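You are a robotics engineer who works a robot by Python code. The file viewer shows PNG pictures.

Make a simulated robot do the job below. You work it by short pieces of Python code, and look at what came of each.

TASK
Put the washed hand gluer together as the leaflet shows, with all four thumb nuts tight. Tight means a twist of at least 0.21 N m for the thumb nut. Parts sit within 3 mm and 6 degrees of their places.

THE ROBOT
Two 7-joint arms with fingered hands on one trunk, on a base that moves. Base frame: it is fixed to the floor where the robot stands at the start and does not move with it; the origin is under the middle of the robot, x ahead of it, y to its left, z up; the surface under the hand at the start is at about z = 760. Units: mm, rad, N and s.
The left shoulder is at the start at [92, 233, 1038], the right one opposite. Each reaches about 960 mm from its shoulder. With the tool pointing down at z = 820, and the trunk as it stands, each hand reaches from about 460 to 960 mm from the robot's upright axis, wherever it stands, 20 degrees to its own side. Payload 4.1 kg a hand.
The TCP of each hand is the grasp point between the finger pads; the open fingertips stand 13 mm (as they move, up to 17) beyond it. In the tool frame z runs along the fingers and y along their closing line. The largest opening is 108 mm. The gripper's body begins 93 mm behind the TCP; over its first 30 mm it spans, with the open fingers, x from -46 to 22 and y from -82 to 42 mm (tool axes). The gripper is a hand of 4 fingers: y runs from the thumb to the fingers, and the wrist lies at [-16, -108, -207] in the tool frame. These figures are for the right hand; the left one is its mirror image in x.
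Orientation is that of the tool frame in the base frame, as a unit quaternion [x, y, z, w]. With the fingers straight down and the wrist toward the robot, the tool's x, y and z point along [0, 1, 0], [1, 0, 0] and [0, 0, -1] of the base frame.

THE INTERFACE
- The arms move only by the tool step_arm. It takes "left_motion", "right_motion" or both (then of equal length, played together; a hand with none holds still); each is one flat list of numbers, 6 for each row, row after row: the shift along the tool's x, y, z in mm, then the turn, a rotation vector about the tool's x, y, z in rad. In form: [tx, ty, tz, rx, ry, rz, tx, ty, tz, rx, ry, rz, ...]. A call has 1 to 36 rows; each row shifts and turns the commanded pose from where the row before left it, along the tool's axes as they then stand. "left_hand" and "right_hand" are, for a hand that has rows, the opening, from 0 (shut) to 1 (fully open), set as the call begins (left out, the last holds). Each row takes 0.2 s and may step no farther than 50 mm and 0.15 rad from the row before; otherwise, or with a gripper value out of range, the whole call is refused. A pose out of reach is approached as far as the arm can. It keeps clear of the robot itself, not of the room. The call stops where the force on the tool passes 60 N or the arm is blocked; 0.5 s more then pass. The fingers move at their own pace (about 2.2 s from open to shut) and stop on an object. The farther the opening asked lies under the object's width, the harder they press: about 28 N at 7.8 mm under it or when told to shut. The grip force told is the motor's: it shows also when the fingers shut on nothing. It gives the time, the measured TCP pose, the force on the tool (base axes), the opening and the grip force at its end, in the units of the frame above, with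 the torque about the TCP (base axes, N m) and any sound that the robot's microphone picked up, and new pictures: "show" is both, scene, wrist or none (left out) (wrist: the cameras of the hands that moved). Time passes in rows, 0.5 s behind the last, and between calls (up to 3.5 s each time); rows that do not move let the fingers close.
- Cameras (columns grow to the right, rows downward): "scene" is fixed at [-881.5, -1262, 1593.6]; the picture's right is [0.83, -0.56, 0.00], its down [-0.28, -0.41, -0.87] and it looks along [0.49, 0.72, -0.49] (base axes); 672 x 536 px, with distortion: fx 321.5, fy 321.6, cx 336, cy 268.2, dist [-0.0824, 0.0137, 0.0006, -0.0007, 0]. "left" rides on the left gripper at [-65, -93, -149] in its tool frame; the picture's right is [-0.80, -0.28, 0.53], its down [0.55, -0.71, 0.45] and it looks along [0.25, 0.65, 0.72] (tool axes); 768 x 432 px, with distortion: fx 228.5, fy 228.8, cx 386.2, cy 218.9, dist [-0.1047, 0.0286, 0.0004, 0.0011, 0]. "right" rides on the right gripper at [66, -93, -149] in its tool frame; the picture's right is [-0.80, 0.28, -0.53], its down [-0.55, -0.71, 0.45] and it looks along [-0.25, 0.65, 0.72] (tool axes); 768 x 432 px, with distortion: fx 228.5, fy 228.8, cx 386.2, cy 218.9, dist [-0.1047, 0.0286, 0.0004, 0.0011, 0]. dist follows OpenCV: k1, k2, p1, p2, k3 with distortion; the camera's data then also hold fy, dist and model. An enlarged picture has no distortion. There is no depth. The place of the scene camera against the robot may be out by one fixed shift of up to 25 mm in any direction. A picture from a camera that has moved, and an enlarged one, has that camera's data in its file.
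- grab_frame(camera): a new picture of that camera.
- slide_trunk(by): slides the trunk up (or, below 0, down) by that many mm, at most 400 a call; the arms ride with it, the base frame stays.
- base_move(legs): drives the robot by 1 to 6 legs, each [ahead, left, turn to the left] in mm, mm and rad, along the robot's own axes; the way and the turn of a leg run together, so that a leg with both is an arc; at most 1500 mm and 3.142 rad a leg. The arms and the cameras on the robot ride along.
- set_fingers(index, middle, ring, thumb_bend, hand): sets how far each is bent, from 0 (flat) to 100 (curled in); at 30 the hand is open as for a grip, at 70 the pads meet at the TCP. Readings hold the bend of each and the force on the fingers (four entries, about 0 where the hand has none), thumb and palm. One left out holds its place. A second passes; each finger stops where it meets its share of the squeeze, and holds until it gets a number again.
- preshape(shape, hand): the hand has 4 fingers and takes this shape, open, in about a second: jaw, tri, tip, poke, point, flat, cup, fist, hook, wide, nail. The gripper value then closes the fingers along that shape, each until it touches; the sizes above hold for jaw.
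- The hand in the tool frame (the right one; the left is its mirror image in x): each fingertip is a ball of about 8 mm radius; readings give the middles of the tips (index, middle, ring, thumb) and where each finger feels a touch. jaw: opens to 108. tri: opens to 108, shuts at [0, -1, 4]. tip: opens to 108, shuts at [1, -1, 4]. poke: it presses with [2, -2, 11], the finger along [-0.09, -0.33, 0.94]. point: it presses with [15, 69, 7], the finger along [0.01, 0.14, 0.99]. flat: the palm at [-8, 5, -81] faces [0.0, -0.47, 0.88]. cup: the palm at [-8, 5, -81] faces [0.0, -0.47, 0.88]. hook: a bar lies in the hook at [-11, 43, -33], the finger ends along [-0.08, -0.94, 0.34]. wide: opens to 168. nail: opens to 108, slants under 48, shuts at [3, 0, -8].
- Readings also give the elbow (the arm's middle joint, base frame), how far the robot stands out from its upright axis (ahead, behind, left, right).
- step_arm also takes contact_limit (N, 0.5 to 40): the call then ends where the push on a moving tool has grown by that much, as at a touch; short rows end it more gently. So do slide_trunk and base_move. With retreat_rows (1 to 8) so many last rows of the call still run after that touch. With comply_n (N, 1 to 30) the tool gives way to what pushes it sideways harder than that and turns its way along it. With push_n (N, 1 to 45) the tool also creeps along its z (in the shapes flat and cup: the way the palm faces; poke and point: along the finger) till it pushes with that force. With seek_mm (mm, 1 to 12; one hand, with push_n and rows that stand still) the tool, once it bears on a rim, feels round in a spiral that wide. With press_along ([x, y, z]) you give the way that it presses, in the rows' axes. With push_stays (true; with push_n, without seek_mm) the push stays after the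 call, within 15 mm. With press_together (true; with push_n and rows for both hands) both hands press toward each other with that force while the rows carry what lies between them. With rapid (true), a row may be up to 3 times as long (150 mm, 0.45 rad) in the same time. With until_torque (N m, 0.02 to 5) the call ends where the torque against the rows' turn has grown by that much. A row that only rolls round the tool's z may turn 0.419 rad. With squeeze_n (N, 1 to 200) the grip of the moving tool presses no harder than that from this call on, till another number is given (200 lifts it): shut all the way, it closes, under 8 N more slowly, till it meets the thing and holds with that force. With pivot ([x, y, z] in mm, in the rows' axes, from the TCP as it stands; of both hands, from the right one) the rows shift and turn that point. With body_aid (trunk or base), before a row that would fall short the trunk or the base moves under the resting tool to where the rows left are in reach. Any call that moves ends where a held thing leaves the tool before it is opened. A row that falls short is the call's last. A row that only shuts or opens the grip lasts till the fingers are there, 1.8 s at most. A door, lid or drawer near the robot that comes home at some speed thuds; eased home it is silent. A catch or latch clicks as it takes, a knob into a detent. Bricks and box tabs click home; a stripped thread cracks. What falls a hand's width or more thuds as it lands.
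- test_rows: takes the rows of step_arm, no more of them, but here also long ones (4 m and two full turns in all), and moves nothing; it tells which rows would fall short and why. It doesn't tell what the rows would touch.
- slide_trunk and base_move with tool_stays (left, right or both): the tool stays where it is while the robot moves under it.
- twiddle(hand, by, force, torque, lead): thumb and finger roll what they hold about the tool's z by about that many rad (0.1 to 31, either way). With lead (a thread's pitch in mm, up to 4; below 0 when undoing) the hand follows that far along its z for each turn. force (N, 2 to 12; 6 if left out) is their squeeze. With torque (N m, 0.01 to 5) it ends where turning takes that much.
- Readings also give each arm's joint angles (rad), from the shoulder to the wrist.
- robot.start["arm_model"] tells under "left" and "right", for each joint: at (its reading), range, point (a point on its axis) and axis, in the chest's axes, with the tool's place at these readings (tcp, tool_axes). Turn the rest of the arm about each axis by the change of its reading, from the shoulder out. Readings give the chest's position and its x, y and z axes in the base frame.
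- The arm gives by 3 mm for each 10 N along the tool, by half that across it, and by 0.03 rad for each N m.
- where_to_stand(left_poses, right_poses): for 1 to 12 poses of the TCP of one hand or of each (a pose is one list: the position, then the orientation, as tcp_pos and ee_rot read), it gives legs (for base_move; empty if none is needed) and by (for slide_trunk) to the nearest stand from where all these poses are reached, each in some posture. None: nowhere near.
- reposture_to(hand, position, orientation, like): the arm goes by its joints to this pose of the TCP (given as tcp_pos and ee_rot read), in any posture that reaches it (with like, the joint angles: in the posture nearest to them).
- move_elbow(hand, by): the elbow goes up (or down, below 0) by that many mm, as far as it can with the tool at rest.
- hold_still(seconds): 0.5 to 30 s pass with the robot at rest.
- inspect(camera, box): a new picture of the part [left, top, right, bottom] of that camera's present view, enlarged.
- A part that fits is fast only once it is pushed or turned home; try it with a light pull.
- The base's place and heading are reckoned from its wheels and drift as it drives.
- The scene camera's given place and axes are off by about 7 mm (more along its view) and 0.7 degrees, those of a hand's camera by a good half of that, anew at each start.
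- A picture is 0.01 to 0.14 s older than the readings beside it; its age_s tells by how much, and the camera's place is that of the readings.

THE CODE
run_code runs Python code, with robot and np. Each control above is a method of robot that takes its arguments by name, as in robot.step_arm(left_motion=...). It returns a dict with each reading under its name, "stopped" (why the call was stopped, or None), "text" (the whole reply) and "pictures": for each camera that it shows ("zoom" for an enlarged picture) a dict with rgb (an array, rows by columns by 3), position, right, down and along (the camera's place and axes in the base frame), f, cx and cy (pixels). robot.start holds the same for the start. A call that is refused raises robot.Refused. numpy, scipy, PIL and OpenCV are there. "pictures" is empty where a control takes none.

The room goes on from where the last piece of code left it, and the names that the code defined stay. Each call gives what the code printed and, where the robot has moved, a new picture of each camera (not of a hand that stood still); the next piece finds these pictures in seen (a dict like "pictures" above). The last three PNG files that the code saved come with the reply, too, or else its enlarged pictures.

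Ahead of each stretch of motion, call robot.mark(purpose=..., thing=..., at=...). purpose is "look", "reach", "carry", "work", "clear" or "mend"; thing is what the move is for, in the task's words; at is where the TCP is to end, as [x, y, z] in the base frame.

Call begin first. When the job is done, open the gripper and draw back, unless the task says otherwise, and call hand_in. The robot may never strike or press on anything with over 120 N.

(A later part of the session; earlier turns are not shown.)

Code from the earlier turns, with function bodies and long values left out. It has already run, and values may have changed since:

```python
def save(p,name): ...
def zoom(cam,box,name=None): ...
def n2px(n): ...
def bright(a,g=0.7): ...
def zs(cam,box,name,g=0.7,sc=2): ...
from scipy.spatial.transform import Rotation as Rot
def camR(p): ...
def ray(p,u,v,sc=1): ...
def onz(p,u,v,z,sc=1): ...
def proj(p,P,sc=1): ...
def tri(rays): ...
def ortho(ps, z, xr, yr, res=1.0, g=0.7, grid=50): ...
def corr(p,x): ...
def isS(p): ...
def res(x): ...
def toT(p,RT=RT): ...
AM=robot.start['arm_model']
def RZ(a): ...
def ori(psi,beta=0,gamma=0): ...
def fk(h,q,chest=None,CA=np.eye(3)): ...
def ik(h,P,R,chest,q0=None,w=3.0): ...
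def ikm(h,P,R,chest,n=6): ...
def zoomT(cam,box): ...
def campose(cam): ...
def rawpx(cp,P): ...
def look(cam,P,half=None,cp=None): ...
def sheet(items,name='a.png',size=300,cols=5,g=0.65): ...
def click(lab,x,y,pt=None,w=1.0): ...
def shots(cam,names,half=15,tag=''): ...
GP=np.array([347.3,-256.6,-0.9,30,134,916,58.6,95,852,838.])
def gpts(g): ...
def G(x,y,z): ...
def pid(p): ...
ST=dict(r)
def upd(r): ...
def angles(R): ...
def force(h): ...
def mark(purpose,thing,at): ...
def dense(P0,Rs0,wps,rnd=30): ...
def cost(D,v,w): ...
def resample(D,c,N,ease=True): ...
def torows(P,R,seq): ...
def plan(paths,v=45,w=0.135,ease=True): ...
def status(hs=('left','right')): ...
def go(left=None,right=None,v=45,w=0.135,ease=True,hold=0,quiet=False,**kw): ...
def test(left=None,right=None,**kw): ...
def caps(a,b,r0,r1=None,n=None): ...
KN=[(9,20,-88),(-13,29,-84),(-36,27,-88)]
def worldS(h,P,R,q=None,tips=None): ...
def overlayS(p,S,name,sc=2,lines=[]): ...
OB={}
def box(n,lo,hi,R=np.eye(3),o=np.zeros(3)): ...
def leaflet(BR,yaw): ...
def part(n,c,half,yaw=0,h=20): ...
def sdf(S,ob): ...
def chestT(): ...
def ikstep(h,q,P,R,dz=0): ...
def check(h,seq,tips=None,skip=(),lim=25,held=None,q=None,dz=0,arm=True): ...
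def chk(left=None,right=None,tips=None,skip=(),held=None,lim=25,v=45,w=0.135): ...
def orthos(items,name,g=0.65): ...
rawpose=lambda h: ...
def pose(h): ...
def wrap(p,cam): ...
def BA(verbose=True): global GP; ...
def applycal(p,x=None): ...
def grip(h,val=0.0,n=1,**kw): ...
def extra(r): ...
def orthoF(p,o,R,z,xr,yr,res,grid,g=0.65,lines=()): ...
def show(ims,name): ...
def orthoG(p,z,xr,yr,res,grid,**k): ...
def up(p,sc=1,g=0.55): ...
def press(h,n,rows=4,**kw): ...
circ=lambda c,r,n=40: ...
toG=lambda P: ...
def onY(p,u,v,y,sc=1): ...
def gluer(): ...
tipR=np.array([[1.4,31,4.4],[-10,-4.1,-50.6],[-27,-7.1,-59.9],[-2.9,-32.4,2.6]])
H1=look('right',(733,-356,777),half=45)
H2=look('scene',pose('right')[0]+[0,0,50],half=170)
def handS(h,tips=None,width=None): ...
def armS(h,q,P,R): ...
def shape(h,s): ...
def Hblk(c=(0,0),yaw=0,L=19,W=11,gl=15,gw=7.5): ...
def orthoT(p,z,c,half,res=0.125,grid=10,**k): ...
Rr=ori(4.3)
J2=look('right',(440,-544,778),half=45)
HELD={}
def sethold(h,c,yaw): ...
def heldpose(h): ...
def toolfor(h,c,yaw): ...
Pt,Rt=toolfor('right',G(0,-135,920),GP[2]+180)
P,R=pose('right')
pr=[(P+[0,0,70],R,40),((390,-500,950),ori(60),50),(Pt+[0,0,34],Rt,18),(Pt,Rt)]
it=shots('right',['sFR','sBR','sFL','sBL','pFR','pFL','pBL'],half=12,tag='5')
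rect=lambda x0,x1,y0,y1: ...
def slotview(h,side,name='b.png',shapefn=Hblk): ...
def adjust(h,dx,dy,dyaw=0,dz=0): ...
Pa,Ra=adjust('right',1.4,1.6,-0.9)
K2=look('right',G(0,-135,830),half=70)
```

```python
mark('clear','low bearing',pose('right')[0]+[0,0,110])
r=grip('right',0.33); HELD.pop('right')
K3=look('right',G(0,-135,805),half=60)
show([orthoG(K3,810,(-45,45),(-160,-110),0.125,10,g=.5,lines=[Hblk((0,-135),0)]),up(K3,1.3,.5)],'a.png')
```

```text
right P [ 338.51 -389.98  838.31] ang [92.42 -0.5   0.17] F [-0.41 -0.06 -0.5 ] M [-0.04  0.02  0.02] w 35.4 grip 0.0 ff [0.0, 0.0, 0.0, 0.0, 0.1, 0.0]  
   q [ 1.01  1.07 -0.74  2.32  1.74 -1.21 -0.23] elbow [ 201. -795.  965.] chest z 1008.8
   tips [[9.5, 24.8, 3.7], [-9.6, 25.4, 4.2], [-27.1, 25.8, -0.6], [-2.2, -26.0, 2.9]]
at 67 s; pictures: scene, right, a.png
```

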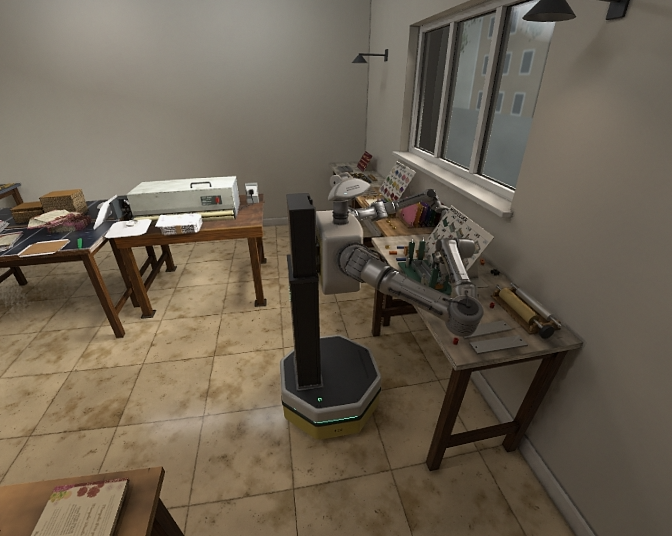

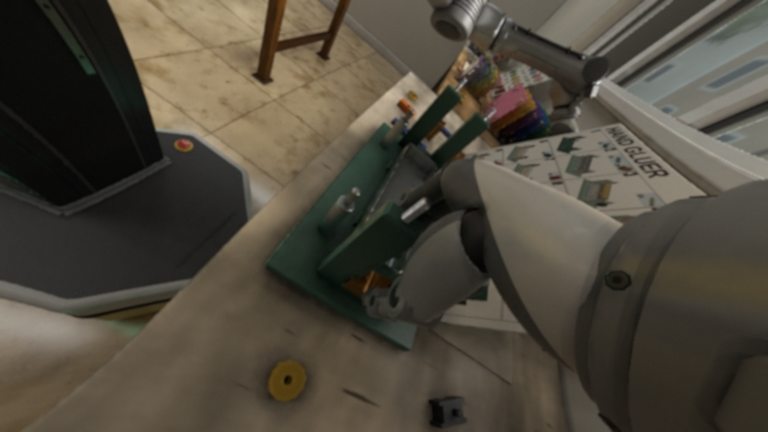

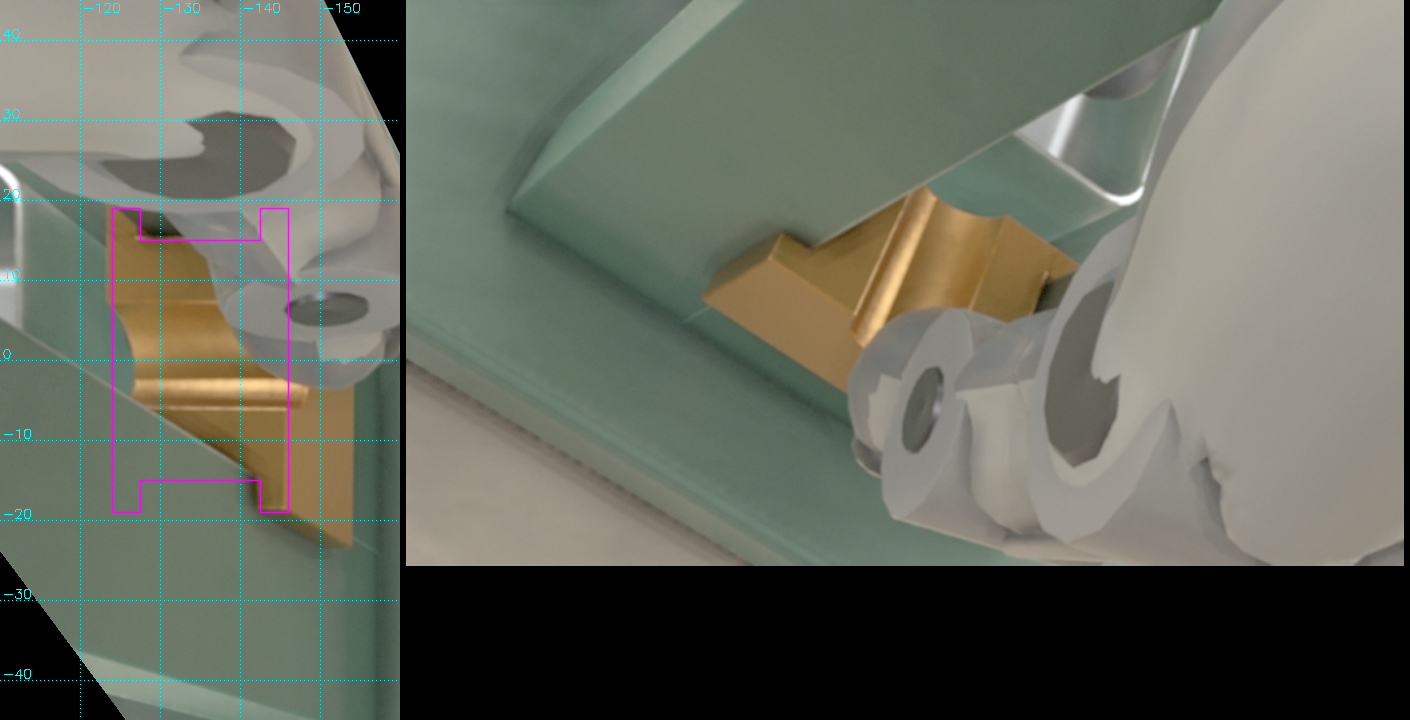

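```python
BA()
F2=look('left',(726,-37,775),half=45); show([orthoT(F2,778,(725,-38),30,lines=[Hblk((725,-37.7),107)],g=.5)],'a.png')
tipL=np.array([[0.7,24,4.4],[-9.5,-4.1,-52],[-26.5,-7.1,-61],[-2,-26,2.6]])
c2=np.array([725,-37.7,771.8]); ax=RZ(107)@np.array([1,0,0.])
for psi,b in[(17,-48),(12,-48),(12,-52),(8,-50),(17,-52)]:
    Rl=ori(psi,b); Pl=c2+ax*9-Rl@np.array([0.5,-1,3.5])
    seq=plan({'left':[(Pl+[-12,25,35],Rl,15),(Pl,Rl)]},v=30)[1]['left']
    print(psi,b,Pl); check('left',seq,tips=tipL,lim=22)
```

```text
left [ 0.96  1.74 -0.99] [-0.06  0.28  0.14] sd [1.25 1.26 1.47]
right [0.22 0.09 1.6 ] [ 0.32 -0.17 -0.06] sd [1.   0.87 1.25]
GP [ 344.93 -257.32   -0.24   29.93  134.98  917.17   58.94   96.16  850.4   838.66] 
 sd [0.53 0.51 0.1  0.09 0.32 1.64 0.16 0.22 1.65 1.68]
rms 0.14 [('bk1', 's', 0.8)]
17 -48 [722.66 -26.63 774.51]
left rows 8 ik err 0.4 end q [ 0.88  0.74 -0.6   1.28  1.06 -0.74  1.04] 
   near: {'leaflet': (-5.6, 7, (2, -127, -192)), 'wall': (3.8, 7, (11, 40, -30)), 'low2': (4.6, 6, (-1, 24, 4)), 'table': (-0.6, 7, (31, 40, -30))}
12 -48 [722.88 -26.67 774.51]
left rows 8 ik err 0.3 end q [ 0.91  0.73 -0.57  1.21  1.23 -0.76  0.84] 
   near: {'wall': (0.2, 7, (11, 40, -30)), 'leaflet': (5.7, 5, (-68, -98, -156)), 'low2': (4.4, 6, (-1, 24, 4)), 'table': (-0.6, 7, (31, 40, -30))}
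12 -52 [722.84 -26.49 774.35]
left rows 8 ik err 0.2 end q [ 0.89  0.72 -0.54  1.19  1.29 -0.74  0.8 ] 
   near: {'wall': (0.4, 7, (11, 40, -30)), 'leaflet': (10.5, 5, (-68, -98, -156)), 'low2': (4.4, 6, (-1, 24, 4)), 'table': (-3.8, 7, (31, 40, -30))}
8 -50 [723.03 -26.62 774.43]
left rows 8 ik err 0.2 end q [ 0.93  0.71 -0.53  1.12  1.38 -0.8   0.65] 
   near: {'wall': (-2.4, 7, (11, 40, -30)), 'leaflet': (14.5, 5, (-68, -98, -156)), 'low2': (4.1, 6, (-1, 24, 4)), 'table': (-2.2, 7, (31, 40, -30))}
17 -52 [722.61 -26.46 774.35]
left rows 8 ik err 0.3 end q [ 0.85  0.73 -0.56  1.27  1.11 -0.7   1.01] 
   near: {'leaflet': (2.4, 5, (-68, -98, -156)), 'wall': (4.1, 7, (11, 40, -30)), 'low2': (4.6, 6, (-1, 24, 4)), 'table': (-3.8, 7, (31, 40, -30))}
at 67 s; pictures: a.png
```

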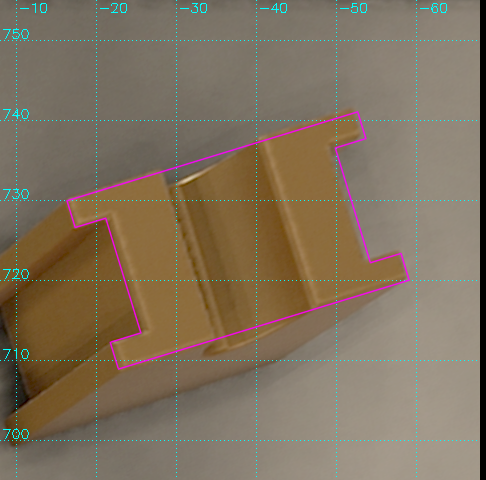

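```python
def handS(h,tips=None,width=None):
    if tips is None:
        tips=np.array(ST[h+'_fingertips'],float)*([1,1,1] if h=='right' else [-1,1,1])
    tips=np.array(tips,float); S=[]
    for i,(k,t) in enumerate(zip(KN,tips[:3])):
        k=np.array(k,float); d=np.linalg.norm(t-k); u=(t-k)/d; nrm=np.array([0,u[2],-u[1]])
        if t[2]<-30:
            m1=np.array([t[0]*.75+k[0]*.25,23,-21-5*(i==2)]); m2=np.array([t[0],-3,-25-6*(i==2)]); S+=caps(k,m1,12,9)+caps(m1,m2,9,9)+caps(m2,t,9,8)
        else:
            bulge=np.sqrt(max(0,52**2-(d/2)**2))*0.7; m1=k+(t-k)*.55+nrm*bulge; m2=k+(t-k)*.8+nrm*bulge*.6
            S+=caps(k,m1,12,10)+caps(m1,m2,10,10)+caps(m2,t+[0,0,1.5],10,8.5)
    k=np.array([-4,-36,-100.]); t=tips[3]; d=np.linalg.norm(t-k); bulge=np.sqrt(max(0,56**2-(d/2)**2))*0.6; u=(t-k)/d; nrm=-np.array([0,u[2],-u[1]])
    m1=k+(t-k)*.42+nrm*bulge; m2=k+(t-k)*.76+nrm*bulge*.6
    S+=caps(k,m1,21,16)+caps(m1,m2,14,13)+caps(m2,t+[0,0,1.5],13,9)
    for x in(6,-13,-33): S+=caps((x,24,-95),(x*.8-3,-50,-132),17,22)
    S+=caps((-16,-58,-140),(-16,-108,-207),42,52)+[np.array([68,-98,-156,22.])]
    S=np.array(S)
    if h=='left': S[:,0]*=-1
    return S
for psi,b in[(14,-46),(11,-46),(8,-46),(8,-43)]:
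    Rl=ori(psi,b); Pl=c2+ax*9-Rl@np.array([0.5,-1,3.5])
    seq=plan({'left':[((712,70,840),ori(psi/2,b),30),(Pl+[-4,16,30],Rl,15),(Pl,Rl)]},v=25)[1]['left']
    print(psi,b,Pl); check('left',seq,tips=tipL,lim=25)
```

```text
14 -46 [722.81 -26.75 774.59]
left rows 9 ik err 0.4 end q [ 0.91  0.74 -0.6   1.24  1.14 -0.77  0.94] 
   near: {'wall': (3.7, 8, (-4, 39, -38)), 'leaflet': (-1.1, 8, (-1, -126, -193)), 'low2': (4.8, 7, (2, -26, 4)), 'table': (1.3, 8, (2, -26, 4))}
11 -46 [722.94 -26.77 774.59]
left rows 9 ik err 0.4 end q [ 0.93  0.73 -0.59  1.2   1.23 -0.79  0.81] 
   near: {'wall': (1.9, 8, (-4, 39, -38)), 'leaflet': (8.0, 8, (-3, -124, -195)), 'low2': (4.7, 7, (2, -26, 4)), 'table': (1.3, 8, (2, -26, 4))}
8 -46 [723.06 -26.8  774.59]
left rows 10 ik err 0.4 end q [ 0.95  0.72 -0.57  1.14  1.31 -0.82  0.69] 
   near: {'boards': (24.5, 0, (43, -101, -212)), 'wall': (0.2, 9, (-4, 39, -38)), 'leaflet': (13.3, 6, (-68, -98, -156)), 'table': (1.3, 9, (2, -26, 4)), 'low2': (4.5, 8, (2, -26, 4))}
8 -43 [723.08 -26.95 774.7 ]
left rows 10 ik err 0.5 end q [ 0.96  0.73 -0.59  1.15  1.27 -0.83  0.72] 
   near: {'wall': (-0.1, 9, (-4, 39, -38)), 'leaflet': (8.5, 6, (-68, -98, -156)), 'table': (1.3, 9, (2, -26, 4)), 'low2': (4.5, 8, (2, -26, 4))}
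at 67 s; pictures: none, as the robot has not moved
```

```python
Rl=ori(9,-46,-5); Pl=c2+ax*9-Rl@np.array([0.5,-1,3.5])+[-1,0,0]
pl=[((708,70,838),ori(4,-46,-3),30),(Pl+[-3,14,24],Rl)]
seq=plan({'left':pl+[(Pl,Rl)]},v=15)[1]['left']; check('left',seq,tips=tipL,lim=25)
P,R=pose('right')
pr=[(P+[0,0,105],R,30),((400,-470,960),ori(70),60),((580,-585,930),ori(10),50),((615,-585,885),ori(0))]
chk(right=pr,lim=25)
mark('reach','low bearing (left hand) and glue roller (right hand)',Pl)
r=go(right=[(P+[0,0,100],R)],v=40,ease=True)
```

```text
left rows 14 ik err 0.4 end q [ 0.88  0.73 -0.57  1.26  1.12 -0.73  0.88] 
   near: {'boards': (23.9, 0, (43, -101, -212)), 'wall': (5.8, 13, (-4, 39, -38)), 'leaflet': (0.1, 13, (-2, -125, -194)), 'table': (-0.2, 13, (2, -26, 4)), 'low2': (4.2, 13, (-1, 24, 6))}
right rows 16 ik err 0.4 end q [ 1.2   1.09 -0.95  1.69  1.07 -1.28  0.87] 
   near: {'postFR': (11.1, 0, (9, 25, 5)), 'studFR': (17.3, 0, (9, 27, -71)), 'postBR': (13.8, 0, (-27, 26, 1)), 'studBR': (17.0, 3, (-10, 25, 6))}
  test: every row is in reach | right fingertips at the last pose, as now bent (base frame): [[370.0, -777.0, 880.0], [363.0, -794.0, 880.0], [358.0, -810.0, 884.0], [319.0, -767.0, 881.0]]
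right P [ 338.97 -390.53  938.74] ang [92.42 -0.5   0.12] F [0.23 0.75 0.4 ] M [ 0.   -0.01  0.05] w 35.8 grip 0.1 ff [0.1, 0.0, 0.1, 0.0, 0.0, 0.0]  
   q [ 1.18  1.1  -0.63  2.26  1.94 -1.31 -0.18] elbow [ 216. -789. 1027.] chest z 1016.7
at 68 s; pictures: scene, right
```

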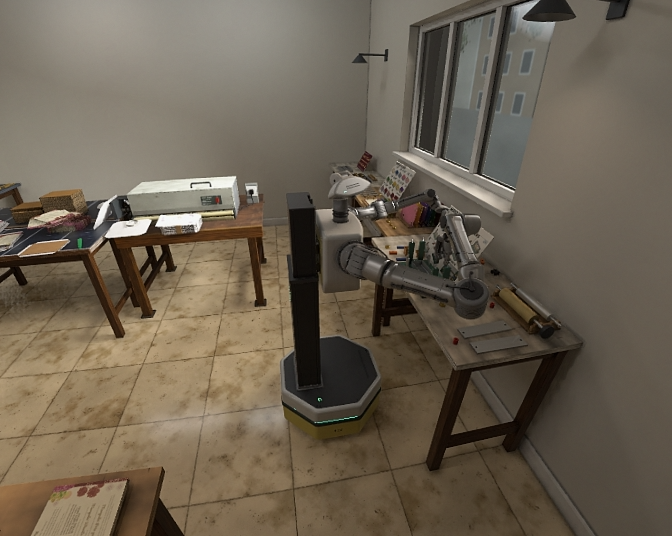

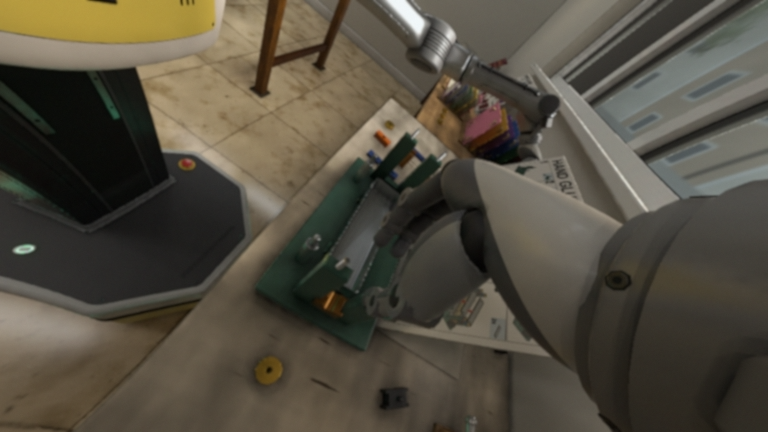

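```python
tipL=np.array([[0.7,23,4.4],[-9.5,-4.1,-52],[-26.5,-7.1,-61],[-2,-25,2.6]])
for psi,b,off in[(11,-47,13),(9,-47,13),(11,-49,13)]:
    Rl=ori(psi,b); Pl=c2+ax*off-Rl@np.array([0.5,-1,3.5])+[-1.5,0,0]
    seq=plan({'left':[((706,75,835),ori(psi/2,b),30),(Pl+[-3,16,24],Rl,15),(Pl,Rl)]},v=20)[1]['left']
    print(psi,b,Pl); check('left',seq,tips=tipL,lim=20)
H6=look('right',pose('left')[0]+pose('left')[1]@np.array([16,-108,-207]),half=170); overlayS(H6,armS('left',ST['left_joint angles'],*pose('left')),'a.png')
```

```text
11 -47 [720.26 -22.9  774.55]
left rows 11 ik err 0.3 end q [ 0.91  0.73 -0.57  1.18  1.25 -0.78  0.78] 
   near: {'wall': (5.1, 10, (-4, 38, -38)), 'leaflet': (12.4, 7, (-68, -98, -156)), 'table': (1.3, 10, (2, -25, 4)), 'low2': (2.6, 10, (-1, 23, 6))}
9 -47 [720.34 -22.92 774.55]
left rows 11 ik err 0.4 end q [ 0.92  0.72 -0.55  1.15  1.31 -0.8   0.7 ] 
   near: {'wall': (4.0, 10, (-4, 38, -38)), 'leaflet': (15.1, 8, (-68, -98, -156)), 'table': (1.3, 10, (2, -25, 4)), 'low2': (2.4, 10, (-1, 23, 6))}
11 -49 [720.24 -22.81 774.47]
left rows 11 ik err 0.5 end q [ 0.9   0.73 -0.55  1.18  1.28 -0.76  0.76] 
   near: {'wall': (5.3, 10, (-4, 38, -38)), 'leaflet': (14.2, 8, (-68, -98, -156)), 'table': (0.7, 10, (29, 23, -26)), 'low2': (2.6, 10, (-1, 23, 6))}
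at 68 s; pictures: a.png
```

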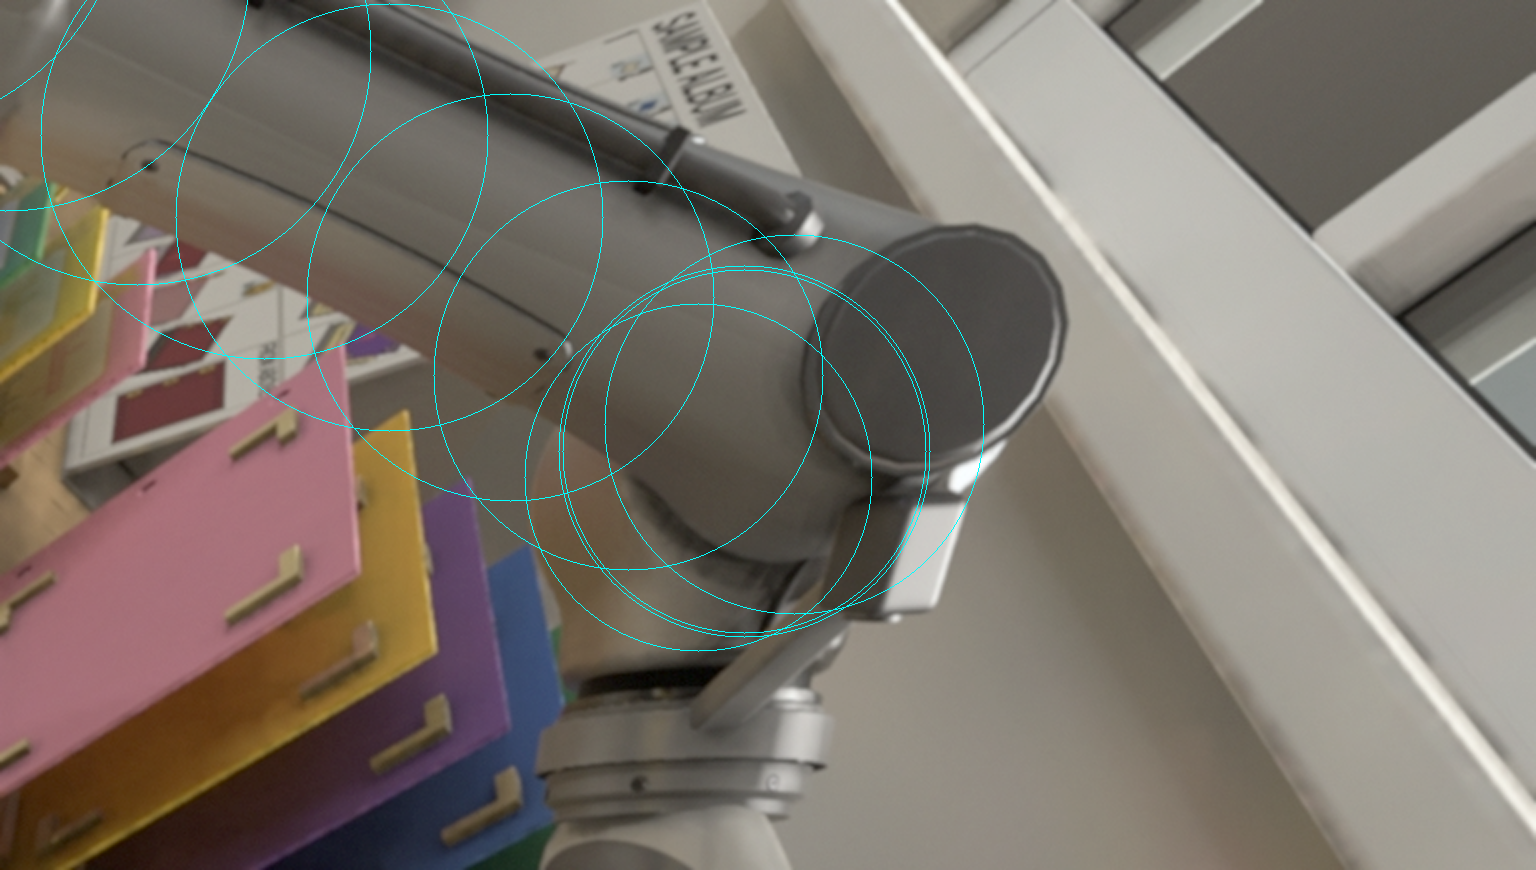

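```python
FS={'left':1,'right':1}
def axis6(h,q):
    ch,CA=chestT(); m=AM[h]; Rr=np.eye(3)
    for i in range(5): a=np.array(m['axis'][i]); Rr=Rr@Rot.from_rotvec(a/np.linalg.norm(a)*(q[i]-m['at'][i])).as_matrix()
    return CA@Rr@np.array(m['axis'][5])
print(axis6('left',ST['left_joint angles']),axis6('right',[1.34,0.66,-1.06,1.19,1.68,-0.87,-1.16]))
FS['left']=1 if axis6('left',ST['left_joint angles'])[1]<0 else -1
FS['right']=1 if axis6('right',[1.34,0.66,-1.06,1.19,1.68,-0.87,-1.16])[1]>0 else -1
def armS(h,q,P,R):
    ch,CA=chestT(); _,Rt,pts=fk(h,q,ch,CA); W=P+R@np.array([-16 if h=='right' else 16,-108,-207]); a=axis6(h,q)*FS[h]
    E=pts[3]; M=E+(W-E)*.4; u=(W-E)/np.linalg.norm(W-E); b=np.cross(a,u)
    rim=[np.r_[W+a*92+16*(np.cos(t)*u+np.sin(t)*b),15] for t in np.arange(6)*np.pi/3]
    return np.array(caps(E,M,64,50)+caps(M+a*15,W+a*58,44,40)+caps(W+a*10,W-a*22,46,46,3)+rim+caps(pts[1],pts[3],65,65))
overlayS(H6,armS('left',ST['left_joint angles'],*pose('left')),'a.png')
Pq,Rq=H1['tool']; overlayS(H2,armS('right',[1.34,0.66,-1.06,1.19,1.68,-0.87,-1.16],Pq,Rq),'b.png')
S=armS('right',[1.32,0.53,-1.03,0.97,1.7,-0.87,-1.33],np.array([731,-353.2,775.5]),ori(94.5,-32)); print('clearance at low1 pick was',sdf(S,OB['leaflet']).min())
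Lz=look('left',(560,40,765),half=150); Lz2=look('right',(520,-385,765),half=130)
lf=lambda BR,yaw:[tuple((RZ(yaw)@np.array([x,y,0]))[:2]+np.array(BR)) for x,y in[(0,0),(184,0),(184,422),(0,422),(0,0)]]
show([orthoT(Lz,762,(580,40),(90,60),0.3,20,lines=[lf((436,-382),-2.6)]),orthoT(Lz2,762,(520,-390),(120,60),0.4,20,lines=[lf((436,-382),-2.6)])],'c.png')
```

```text
[-0.25 -0.85  0.47] [ 0.68 -0.69 -0.25]
clearance at low1 pick was 0.9732480762863727
at 68 s; pictures: a.png, b.png, c.png
```

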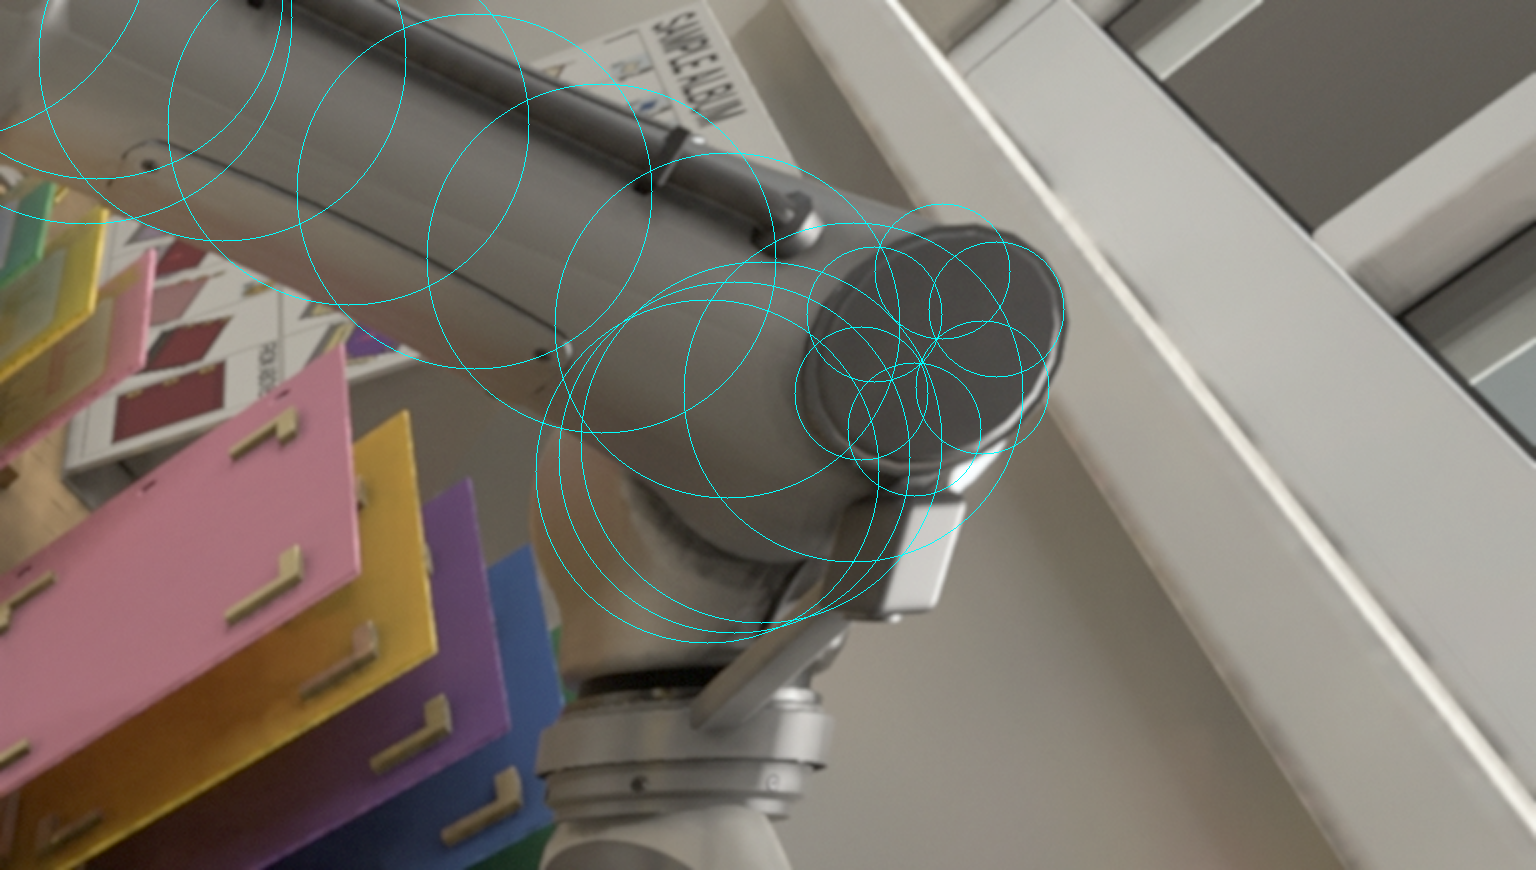

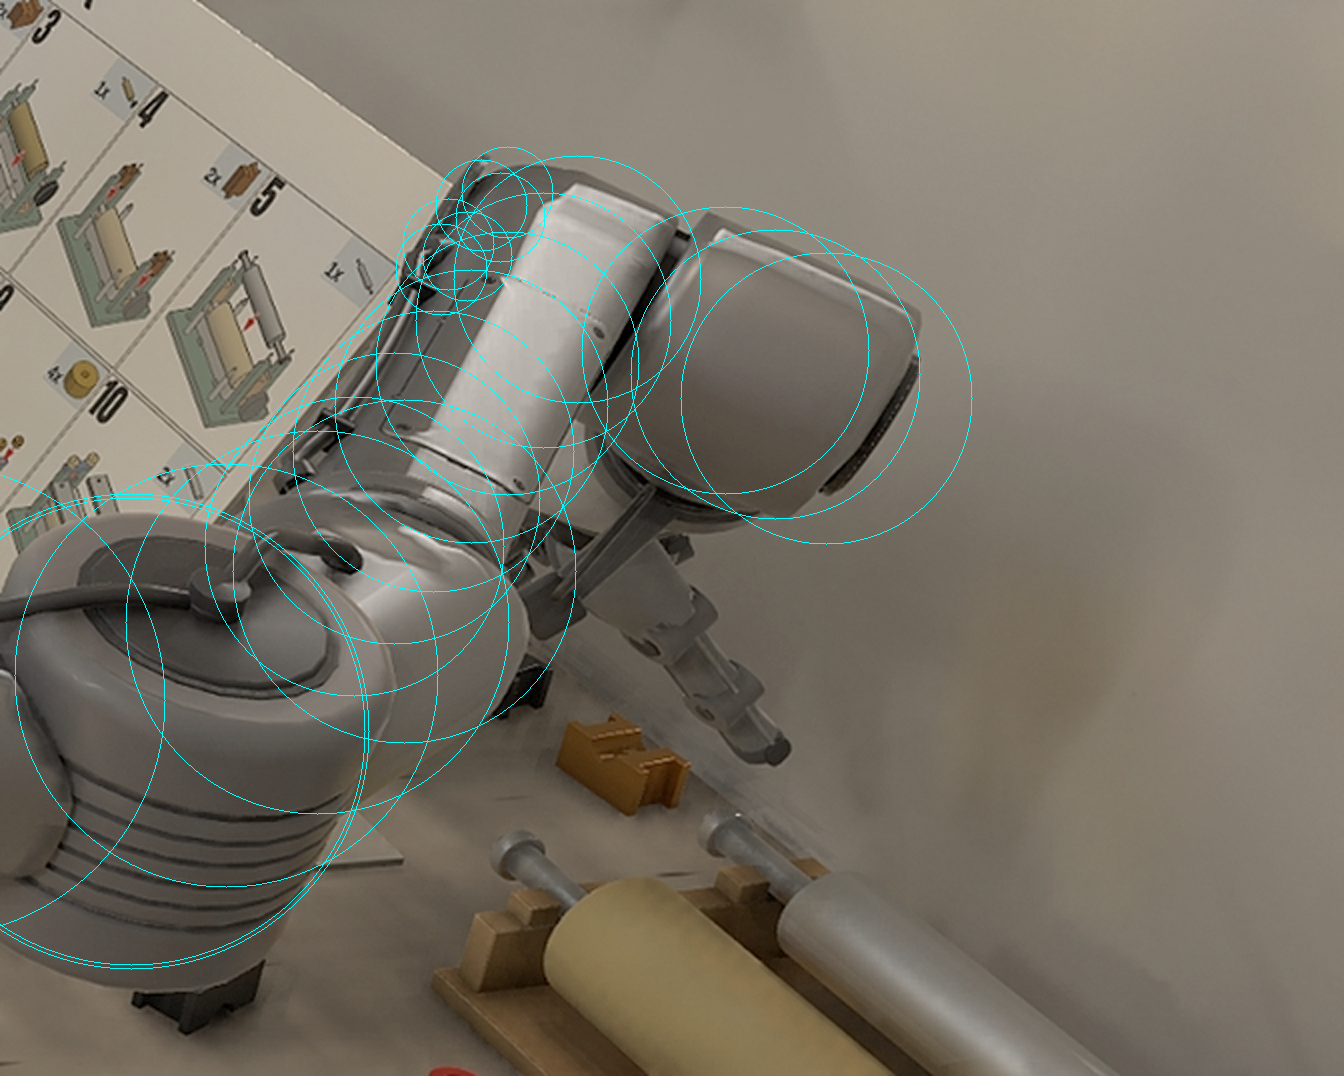

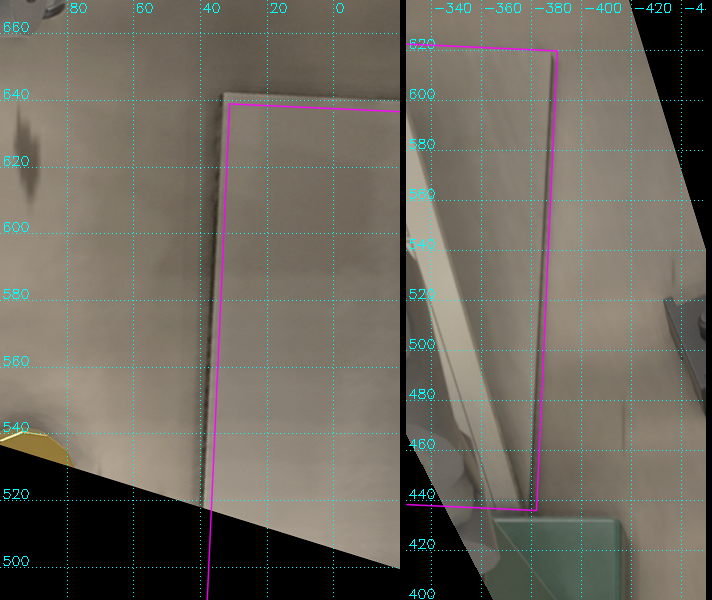

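```python
leaflet((436,-380),-3.0)
def swivel(h,q,P,R,up,dz=0):
    ch,CA=chestT(); ch=ch+[0,0,dz]; q,_=ikstep(h,q,P,R,dz); z0=fk(h,q,ch,CA)[2][3][2]; zl=z0
    for it in range(80):
        p,r,pts=fk(h,q,ch,CA); J=np.zeros((6,7)); g=np.zeros(7)
        if (pts[3][2]-z0)*np.sign(up)>=abs(up): break
        for i in range(7):
            dq=q.copy(); dq[i]+=1e-4; p2,r2,pt2=fk(h,dq,ch,CA); J[:,i]=np.r_[p2-p,200*Rot.from_matrix(r2@r.T).as_rotvec()]/1e-4; g[i]=(pt2[3][2]-pts[3][2])/1e-4
        n=np.linalg.svd(J)[2][-1]
        if abs(n@g)<8: break
        q=q+n*np.sign(n@g*up)*0.06+np.linalg.pinv(J)@np.r_[P-p,200*Rot.from_matrix(R@r.T).as_rotvec()]
    return q,fk(h,q,ch,CA)[2][3]
Rl=ori(9,-47); Pl=c2+ax*13-Rl@np.array([0.5,-1,3.5])+[-1.5,0,0]
pl=[((706,75,835),ori(4,-47),30),(Pl+[-3,16,24],Rl,15),(Pl,Rl)]
seq=plan({'left':pl},v=20)[1]['left']
for dz in(0,70):
  for upz in(1,80,140):
    q0,el=swivel('left',ST['left_joint angles'],*pose('left'),upz,dz); print(dz,upz,el.round(),q0)
    q=check('left',seq,tips=tipL,lim=30,q=q0,dz=dz,skip=('table','low2','wall'))
```

```text
0 1 [230. 212. 957.] [ 1.02  0.95 -0.49  1.03  1.63 -1.11  0.3 ]
left rows 11 ik err 0.3 end q [ 0.93  0.74 -0.6   1.15  1.34 -0.77  0.71] 
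   near: {'boards': (30.0, 0, (37, -103, -211)), 'leaflet': (-12.5, 10, (-46, -164, -160))}
0 80 [ 227.  226. 1034.] [ 1.26  1.11 -1.11  1.    2.14 -0.86  0.18]
left rows 11 ik err 0.4 end q [ 1.22  0.93 -1.29  1.16  1.86 -0.41  0.69] 
   near: {'boards': (29.8, 0, (38, -105, -209)), 'leaflet': (-11.9, 9, (-48, -151, -159))}
0 140 [ 243.  201. 1093.] [ 1.52  1.09 -1.69  0.88  2.7  -0.77 -0.09]
left rows 11 ik err 0.4 end q [ 1.41  0.92 -1.63  1.08  2.41 -0.31  0.36] 
   near: {'leaflet': (-10.8, 10, (-67, -147, -180))}
70 1 [228. 203. 996.] [ 0.95  0.9  -0.49  0.98  1.63 -1.04  0.2 ]
left rows 11 ik err 0.4 end q [ 0.89  0.66 -0.59  1.03  1.37 -0.7   0.56] 
   near: {'boards': (29.8, 0, (38, -104, -210)), 'leaflet': (-13.1, 10, (-56, -157, -167))}
70 80 [ 233.  217. 1073.] [ 1.19  1.05 -1.14  0.93  2.21 -0.79  0.06]
left rows 11 ik err 0.5 end q [ 1.14  0.83 -1.26  1.02  1.98 -0.38  0.48] 
   near: {'boards': (30.0, 0, (38, -107, -208)), 'leaflet': (-10.5, 10, (-61, -154, -174))}
70 140 [ 262.  181. 1133.] [ 1.47  1.   -1.83  0.76  2.96 -0.75 -0.3 ]
left rows 11 ik err 0.3 end q [ 1.29  0.83 -1.55  0.93  2.52 -0.33  0.15] 
   near: {'leaflet': (-6.3, 10, (-75, -132, -191))}
at 68 s; pictures: none, as the robot has not moved
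```

```python
def clear(h,q,P,R,tips,names,dz=0):
    ch=list(ST['chest position']); ST['chest position']=[ch[0],ch[1],ch[2]+dz]
    try: S=worldS(h,P,R,q,tips)
    finally: ST['chest position']=ch
    return {n:round(float(sdf(S,OB[n]).min())) for n in names}
def leafneed(h,q,P,R,tips,sgn,dz=0,want=10):
    for s in range(0,200,10):
        leaflet((436,-380+sgn*s),-3.0); c=clear(h,q,P,R,tips,['leaflet','lstrut','lstrut2'],dz)
        if min(c.values())>=want: break
    leaflet((436,-380),-3.0); return s
print('low2')
for psi,b in[(5,-50),(9,-47),(13,-44),(17,-40)]:
    Rl=ori(psi,b); Pl=c2+ax*12-Rl@np.array([0.5,-1,3.5])+[-1.5,0,0]; out=[]
    for upz in(1,70,130):
        q,el=swivel('left',[0.93,0.74,-0.6,1.15,1.34,-0.77,0.71],Pl,Rl,upz); out.append((int(el[2]),leafneed('left',q,Pl,Rl,tipL,-1)))
    print(psi,b,out,clear('left',q,Pl,Rl,tipL,['wall','table']))
print('black2 side'); cb=np.array([728,-284.5,771.8]); axb=RZ(-98)@np.array([1,0,0.])
for psi,b in[(-8,48),(-14,46),(-20,40)]:
    Rr=ori(psi,b); Pr=cb+axb*12-Rr@np.array([-0.5,-1,3.5])+[-1.5,0,0]; out=[]
    for upz in(1,70,130):
        q,el=swivel('right',[1.1,0.5,-0.6,1.1,1.34,-0.77,0.71],Pr,Rr,upz); out.append((int(el[2]),leafneed('right',q,Pr,Rr,tipL,1)))
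    print(psi,b,out,clear('right',q,Pr,Rr,tipL,['wall','table','rack']))
print('black2 ends')
for psi,b,g in[(82,-20,0),(82,-30,0),(82,-40,0),(82,-48,0),(90,-45,-6)]:
    Rr=ori(psi,b,g); Pr=cb-Rr@np.array([-0.5,-1,3.5]); out=[]
    for upz in(1,70,130):
        q,el=swivel('right',[1.32,0.53,-1.03,0.97,1.7,-0.87,-1.33],Pr,Rr,upz); out.append((int(el[2]),leafneed('right',q,Pr,Rr,tipR,1)))
    print(psi,b,g,out,clear('right',q,Pr,Rr,tipR,['wall','table','rack']),round(ikstep('right',q,Pr,Rr)[1],1),q[3].round(2))
```

```text
low2
5 -50 [(896, 10), (965, 10), (1022, 0)] {'wall': 2, 'table': 0}
9 -47 [(891, 30), (959, 30), (1019, 30)] {'wall': 4, 'table': 1}
13 -44 [(891, 50), (956, 50), (1020, 50)] {'wall': 6, 'table': 1}
17 -40 [(897, 70), (964, 60), (1026, 50)] {'wall': 7, 'table': 1}
black2 side
-8 48 [(876, 40), (943, 20), (1002, 0)] {'wall': -2, 'table': 1, 'rack': 25}
-14 46 [(879, 50), (949, 30), (1004, 10)] {'wall': 2, 'table': 1, 'rack': 31}
-20 40 [(911, 70), (975, 50), (1036, 40)] {'wall': 4, 'table': 1, 'rack': 50}
black2 ends
82 -20 0 [(1001, 100), (1042, 100), (1042, 100)] {'wall': 11, 'table': 0, 'rack': 105} 0.1 0.46
82 -30 0 [(990, 110), (1056, 110), (1100, 120)] {'wall': 18, 'table': 0, 'rack': 93} 0.0 0.78
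82 -40 0 [(981, 100), (1047, 80), (1081, 70)] {'wall': 25, 'table': 0, 'rack': 83} 0.0 1.18
82 -48 0 [(945, 90), (1011, 70), (1045, 80)] {'wall': 27, 'table': 0, 'rack': 40} 0.0 1.11
90 -45 -6 [(953, 70), (1019, 70), (1077, 70)] {'wall': 27, 'table': 2, 'rack': 38} 0.2 1.02
at 68 s; pictures: none, as the robot has not moved
```

```python
Rl=ori(5,-50); Pl=c2+ax*13-Rl@np.array([0.5,-1,3.5])+[-1.5,0,0.3]; print(Pl)
pl=[((712,70,830),ori(2,-50),30),(Pl+[-2,20,22],Rl,12),(Pl,Rl)]
seq=plan({'left':pl},v=20)[1]['left']
for upz in(1,90,130):
    q0,el=swivel('left',ST['left_joint angles'],*pose('left'),upz); print(upz,el.round(),q0)
    q=check('left',seq,tips=tipL,lim=30,q=q0)
```

```text
[720.49 -22.83 774.73]
1 [230. 212. 957.] [ 1.02  0.95 -0.49  1.03  1.63 -1.11  0.3 ]
left rows 11 ik err 0.5 end q [ 0.95  0.71 -0.53  1.04  1.49 -0.82  0.5 ] 
   near: {'boards': (28.7, 0, (37, -103, -211)), 'wall': (1.9, 10, (-4, 38, -38)), 'table': (0.3, 10, (29, 23, -26)), 'low2': (1.9, 10, (-1, 23, 6)), 'leaflet': (3.3, 10, (-59, -152, -168))}
90 [ 228.  224. 1044.] [ 1.3   1.11 -1.19  0.99  2.21 -0.84  0.15]
left rows 11 ik err 0.4 end q [ 1.18  0.88 -1.15  1.02  2.07 -0.54  0.38] 
   near: {'boards': (28.6, 0, (38, -105, -209)), 'wall': (1.9, 10, (-4, 38, -38)), 'table': (0.3, 10, (29, 23, -26)), 'low2': (1.9, 10, (-1, 23, 6)), 'leaflet': (6.3, 10, (-66, -147, -177))}
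130 [ 238.  208. 1083.] [ 1.48  1.1  -1.58  0.91  2.58 -0.78 -0.03]
left rows 11 ik err 0.4 end q [ 1.29  0.89 -1.37  0.97  2.37 -0.49  0.22] 
   near: {'boards': (29.1, 0, (38, -108, -207)), 'wall': (1.9, 10, (-4, 38, -38)), 'table': (0.3, 10, (29, 23, -26)), 'low2': (1.9, 10, (-1, 23, 6)), 'leaflet': (10.0, 10, (-72, -137, -185))}
at 68 s; pictures: none, as the robot has not moved
```

```python
mark('reach','low bearing (left)',Pl)
r=upd(robot.move_elbow(hand='left',by=130)); extra(r); status(['left'])
r=go(left=[((712,70,830),ori(2,-50),30),(Pl+[-2,20,22],Rl)],v=25,left_hand=0.29)
print(clear('left',ST['left_joint angles'],*pose('left'),None,['leaflet','wall','table']),ST['left_fingertips'])
M1=look('right',(580,43,975),half=150); overlayS(M1,armS('left',ST['left_joint angles'],*pose('left'))[10:],'a.png')
M2=look('left',(724,-35,775),half=50); show([orthoT(M2,778,(725,-38),30,lines=[Hblk((725,-37.7),107)],g=.5),up(M2)],'b.png')
```

```text
left P [675.12 116.57 859.38] ang [ -0.1  -39.82  -0.12] F [-0.96  1.01  0.9 ] M [-0.    0.01  0.04] w 44.0 grip 0.0 ff [0.0, 0.0, 0.1, 0.0, 0.0, 0.1]  
   q [ 1.46  1.13 -1.53  0.96  2.53 -0.77  0.01] elbow [ 228.  214. 1083.] chest z 1014.3
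left P [718.45  -2.26 796.87] ang [  5.01 -49.9   -0.02] F [ 1.39  0.57 -0.1 ] M [ 0.01  0.02 -0.06] w 31.7 grip 0.1 ff [0.0, 0.1, 0.1, 0.1, 0.0, 0.0]  
   q [ 1.37  0.97 -1.45  1.02  2.46 -0.51  0.22] elbow [ 264.  177. 1020.] chest z 995.9
{'leaflet': 25, 'wall': 4, 'table': 22} [[1.0, 22.9, 4.8], [10.0, -4.1, -50.6], [27.0, -7.1, -59.9], [1.1, -24.0, 3.3]]
at 72 s; pictures: scene, left, a.png, b.png
```

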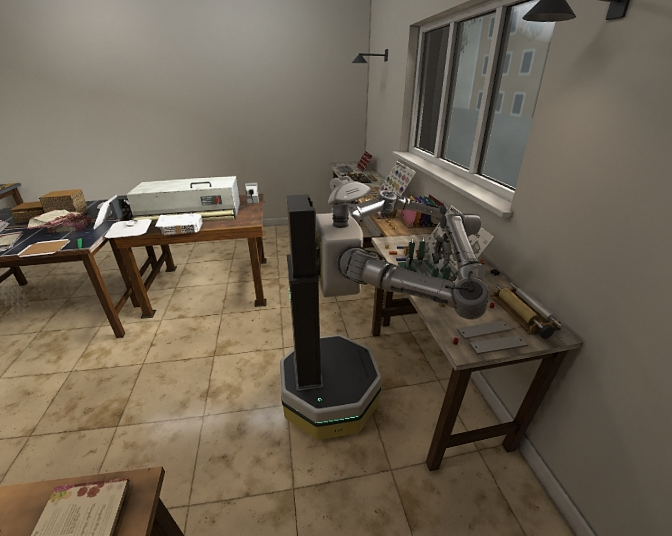

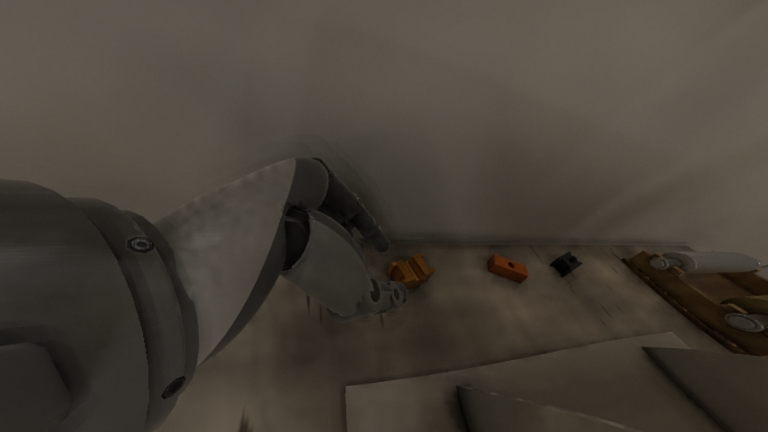

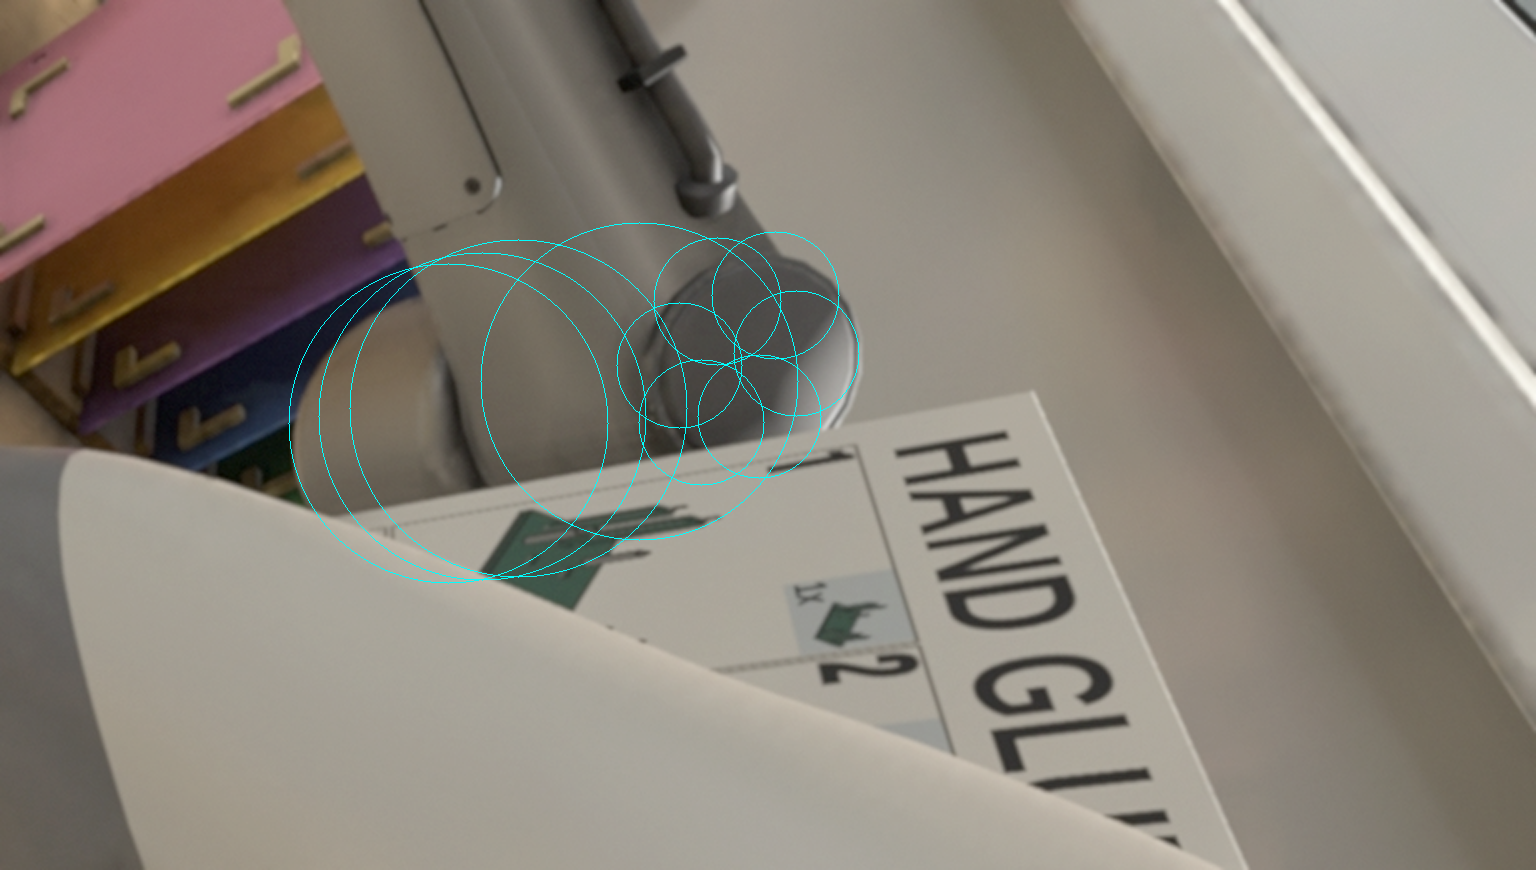

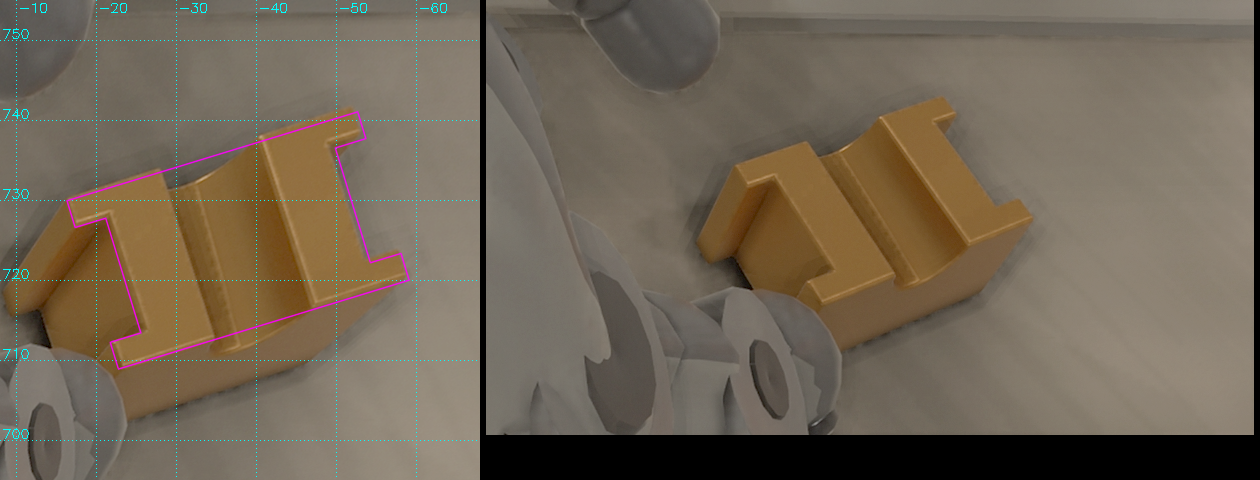

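```python
r=go(left=[(Pl+[0.3,0.2,0.3],Rl)],v=5,contact_limit=3)
print(clear('left',ST['left_joint angles'],*pose('left'),None,['leaflet','wall','table']))
if not r['stopped']:
    mark('work','low bearing (pinch)',Pl)
    r=grip('left',0.0,squeeze_n=18)
M2=look('left',(724,-35,775),half=50); show([orthoT(M2,778,(725,-38),30,lines=[Hblk((725,-37.7),107)],g=.5),up(M2)],'b.png')
```

```text
left P [720.08 -24.   774.53] ang [  5.05 -49.87   0.13] F [0.2 0.3 0.1] M [-0.02 -0.01  0.05] w 31.7 grip 0.1 ff [0.0, 0.1, 0.0, 0.1, 0.0, 0.1]  
   q [ 1.35  0.93 -1.45  1.02  2.44 -0.46  0.23] elbow [ 271.  168. 1007.] chest z 995.9
{'leaflet': 9, 'wall': 3, 'table': 0}
left P [720.29 -23.84 774.21] ang [  5.07 -49.86   0.14] F [-0.8  0.1  0. ] M [-0.01  0.02  0.  ] w 23.7 grip 18.3 ff [13.3, 0.0, 0.0, 0.0, 13.2, 0.0] [[-0.6, 14.2, 4.5], None, None, [-0.3, -9.6, 1.7]] 
   q [ 1.35  0.93 -1.45  1.02  2.44 -0.46  0.23] elbow [ 271.  168. 1007.] chest z 995.9
   tips [[-0.8, 17.6, 3.0], [10.0, -3.2, -54.2], [27.1, -7.1, -62.0], [0.0, -15.6, 2.5]]
at 75 s; pictures: scene, left, b.png
```

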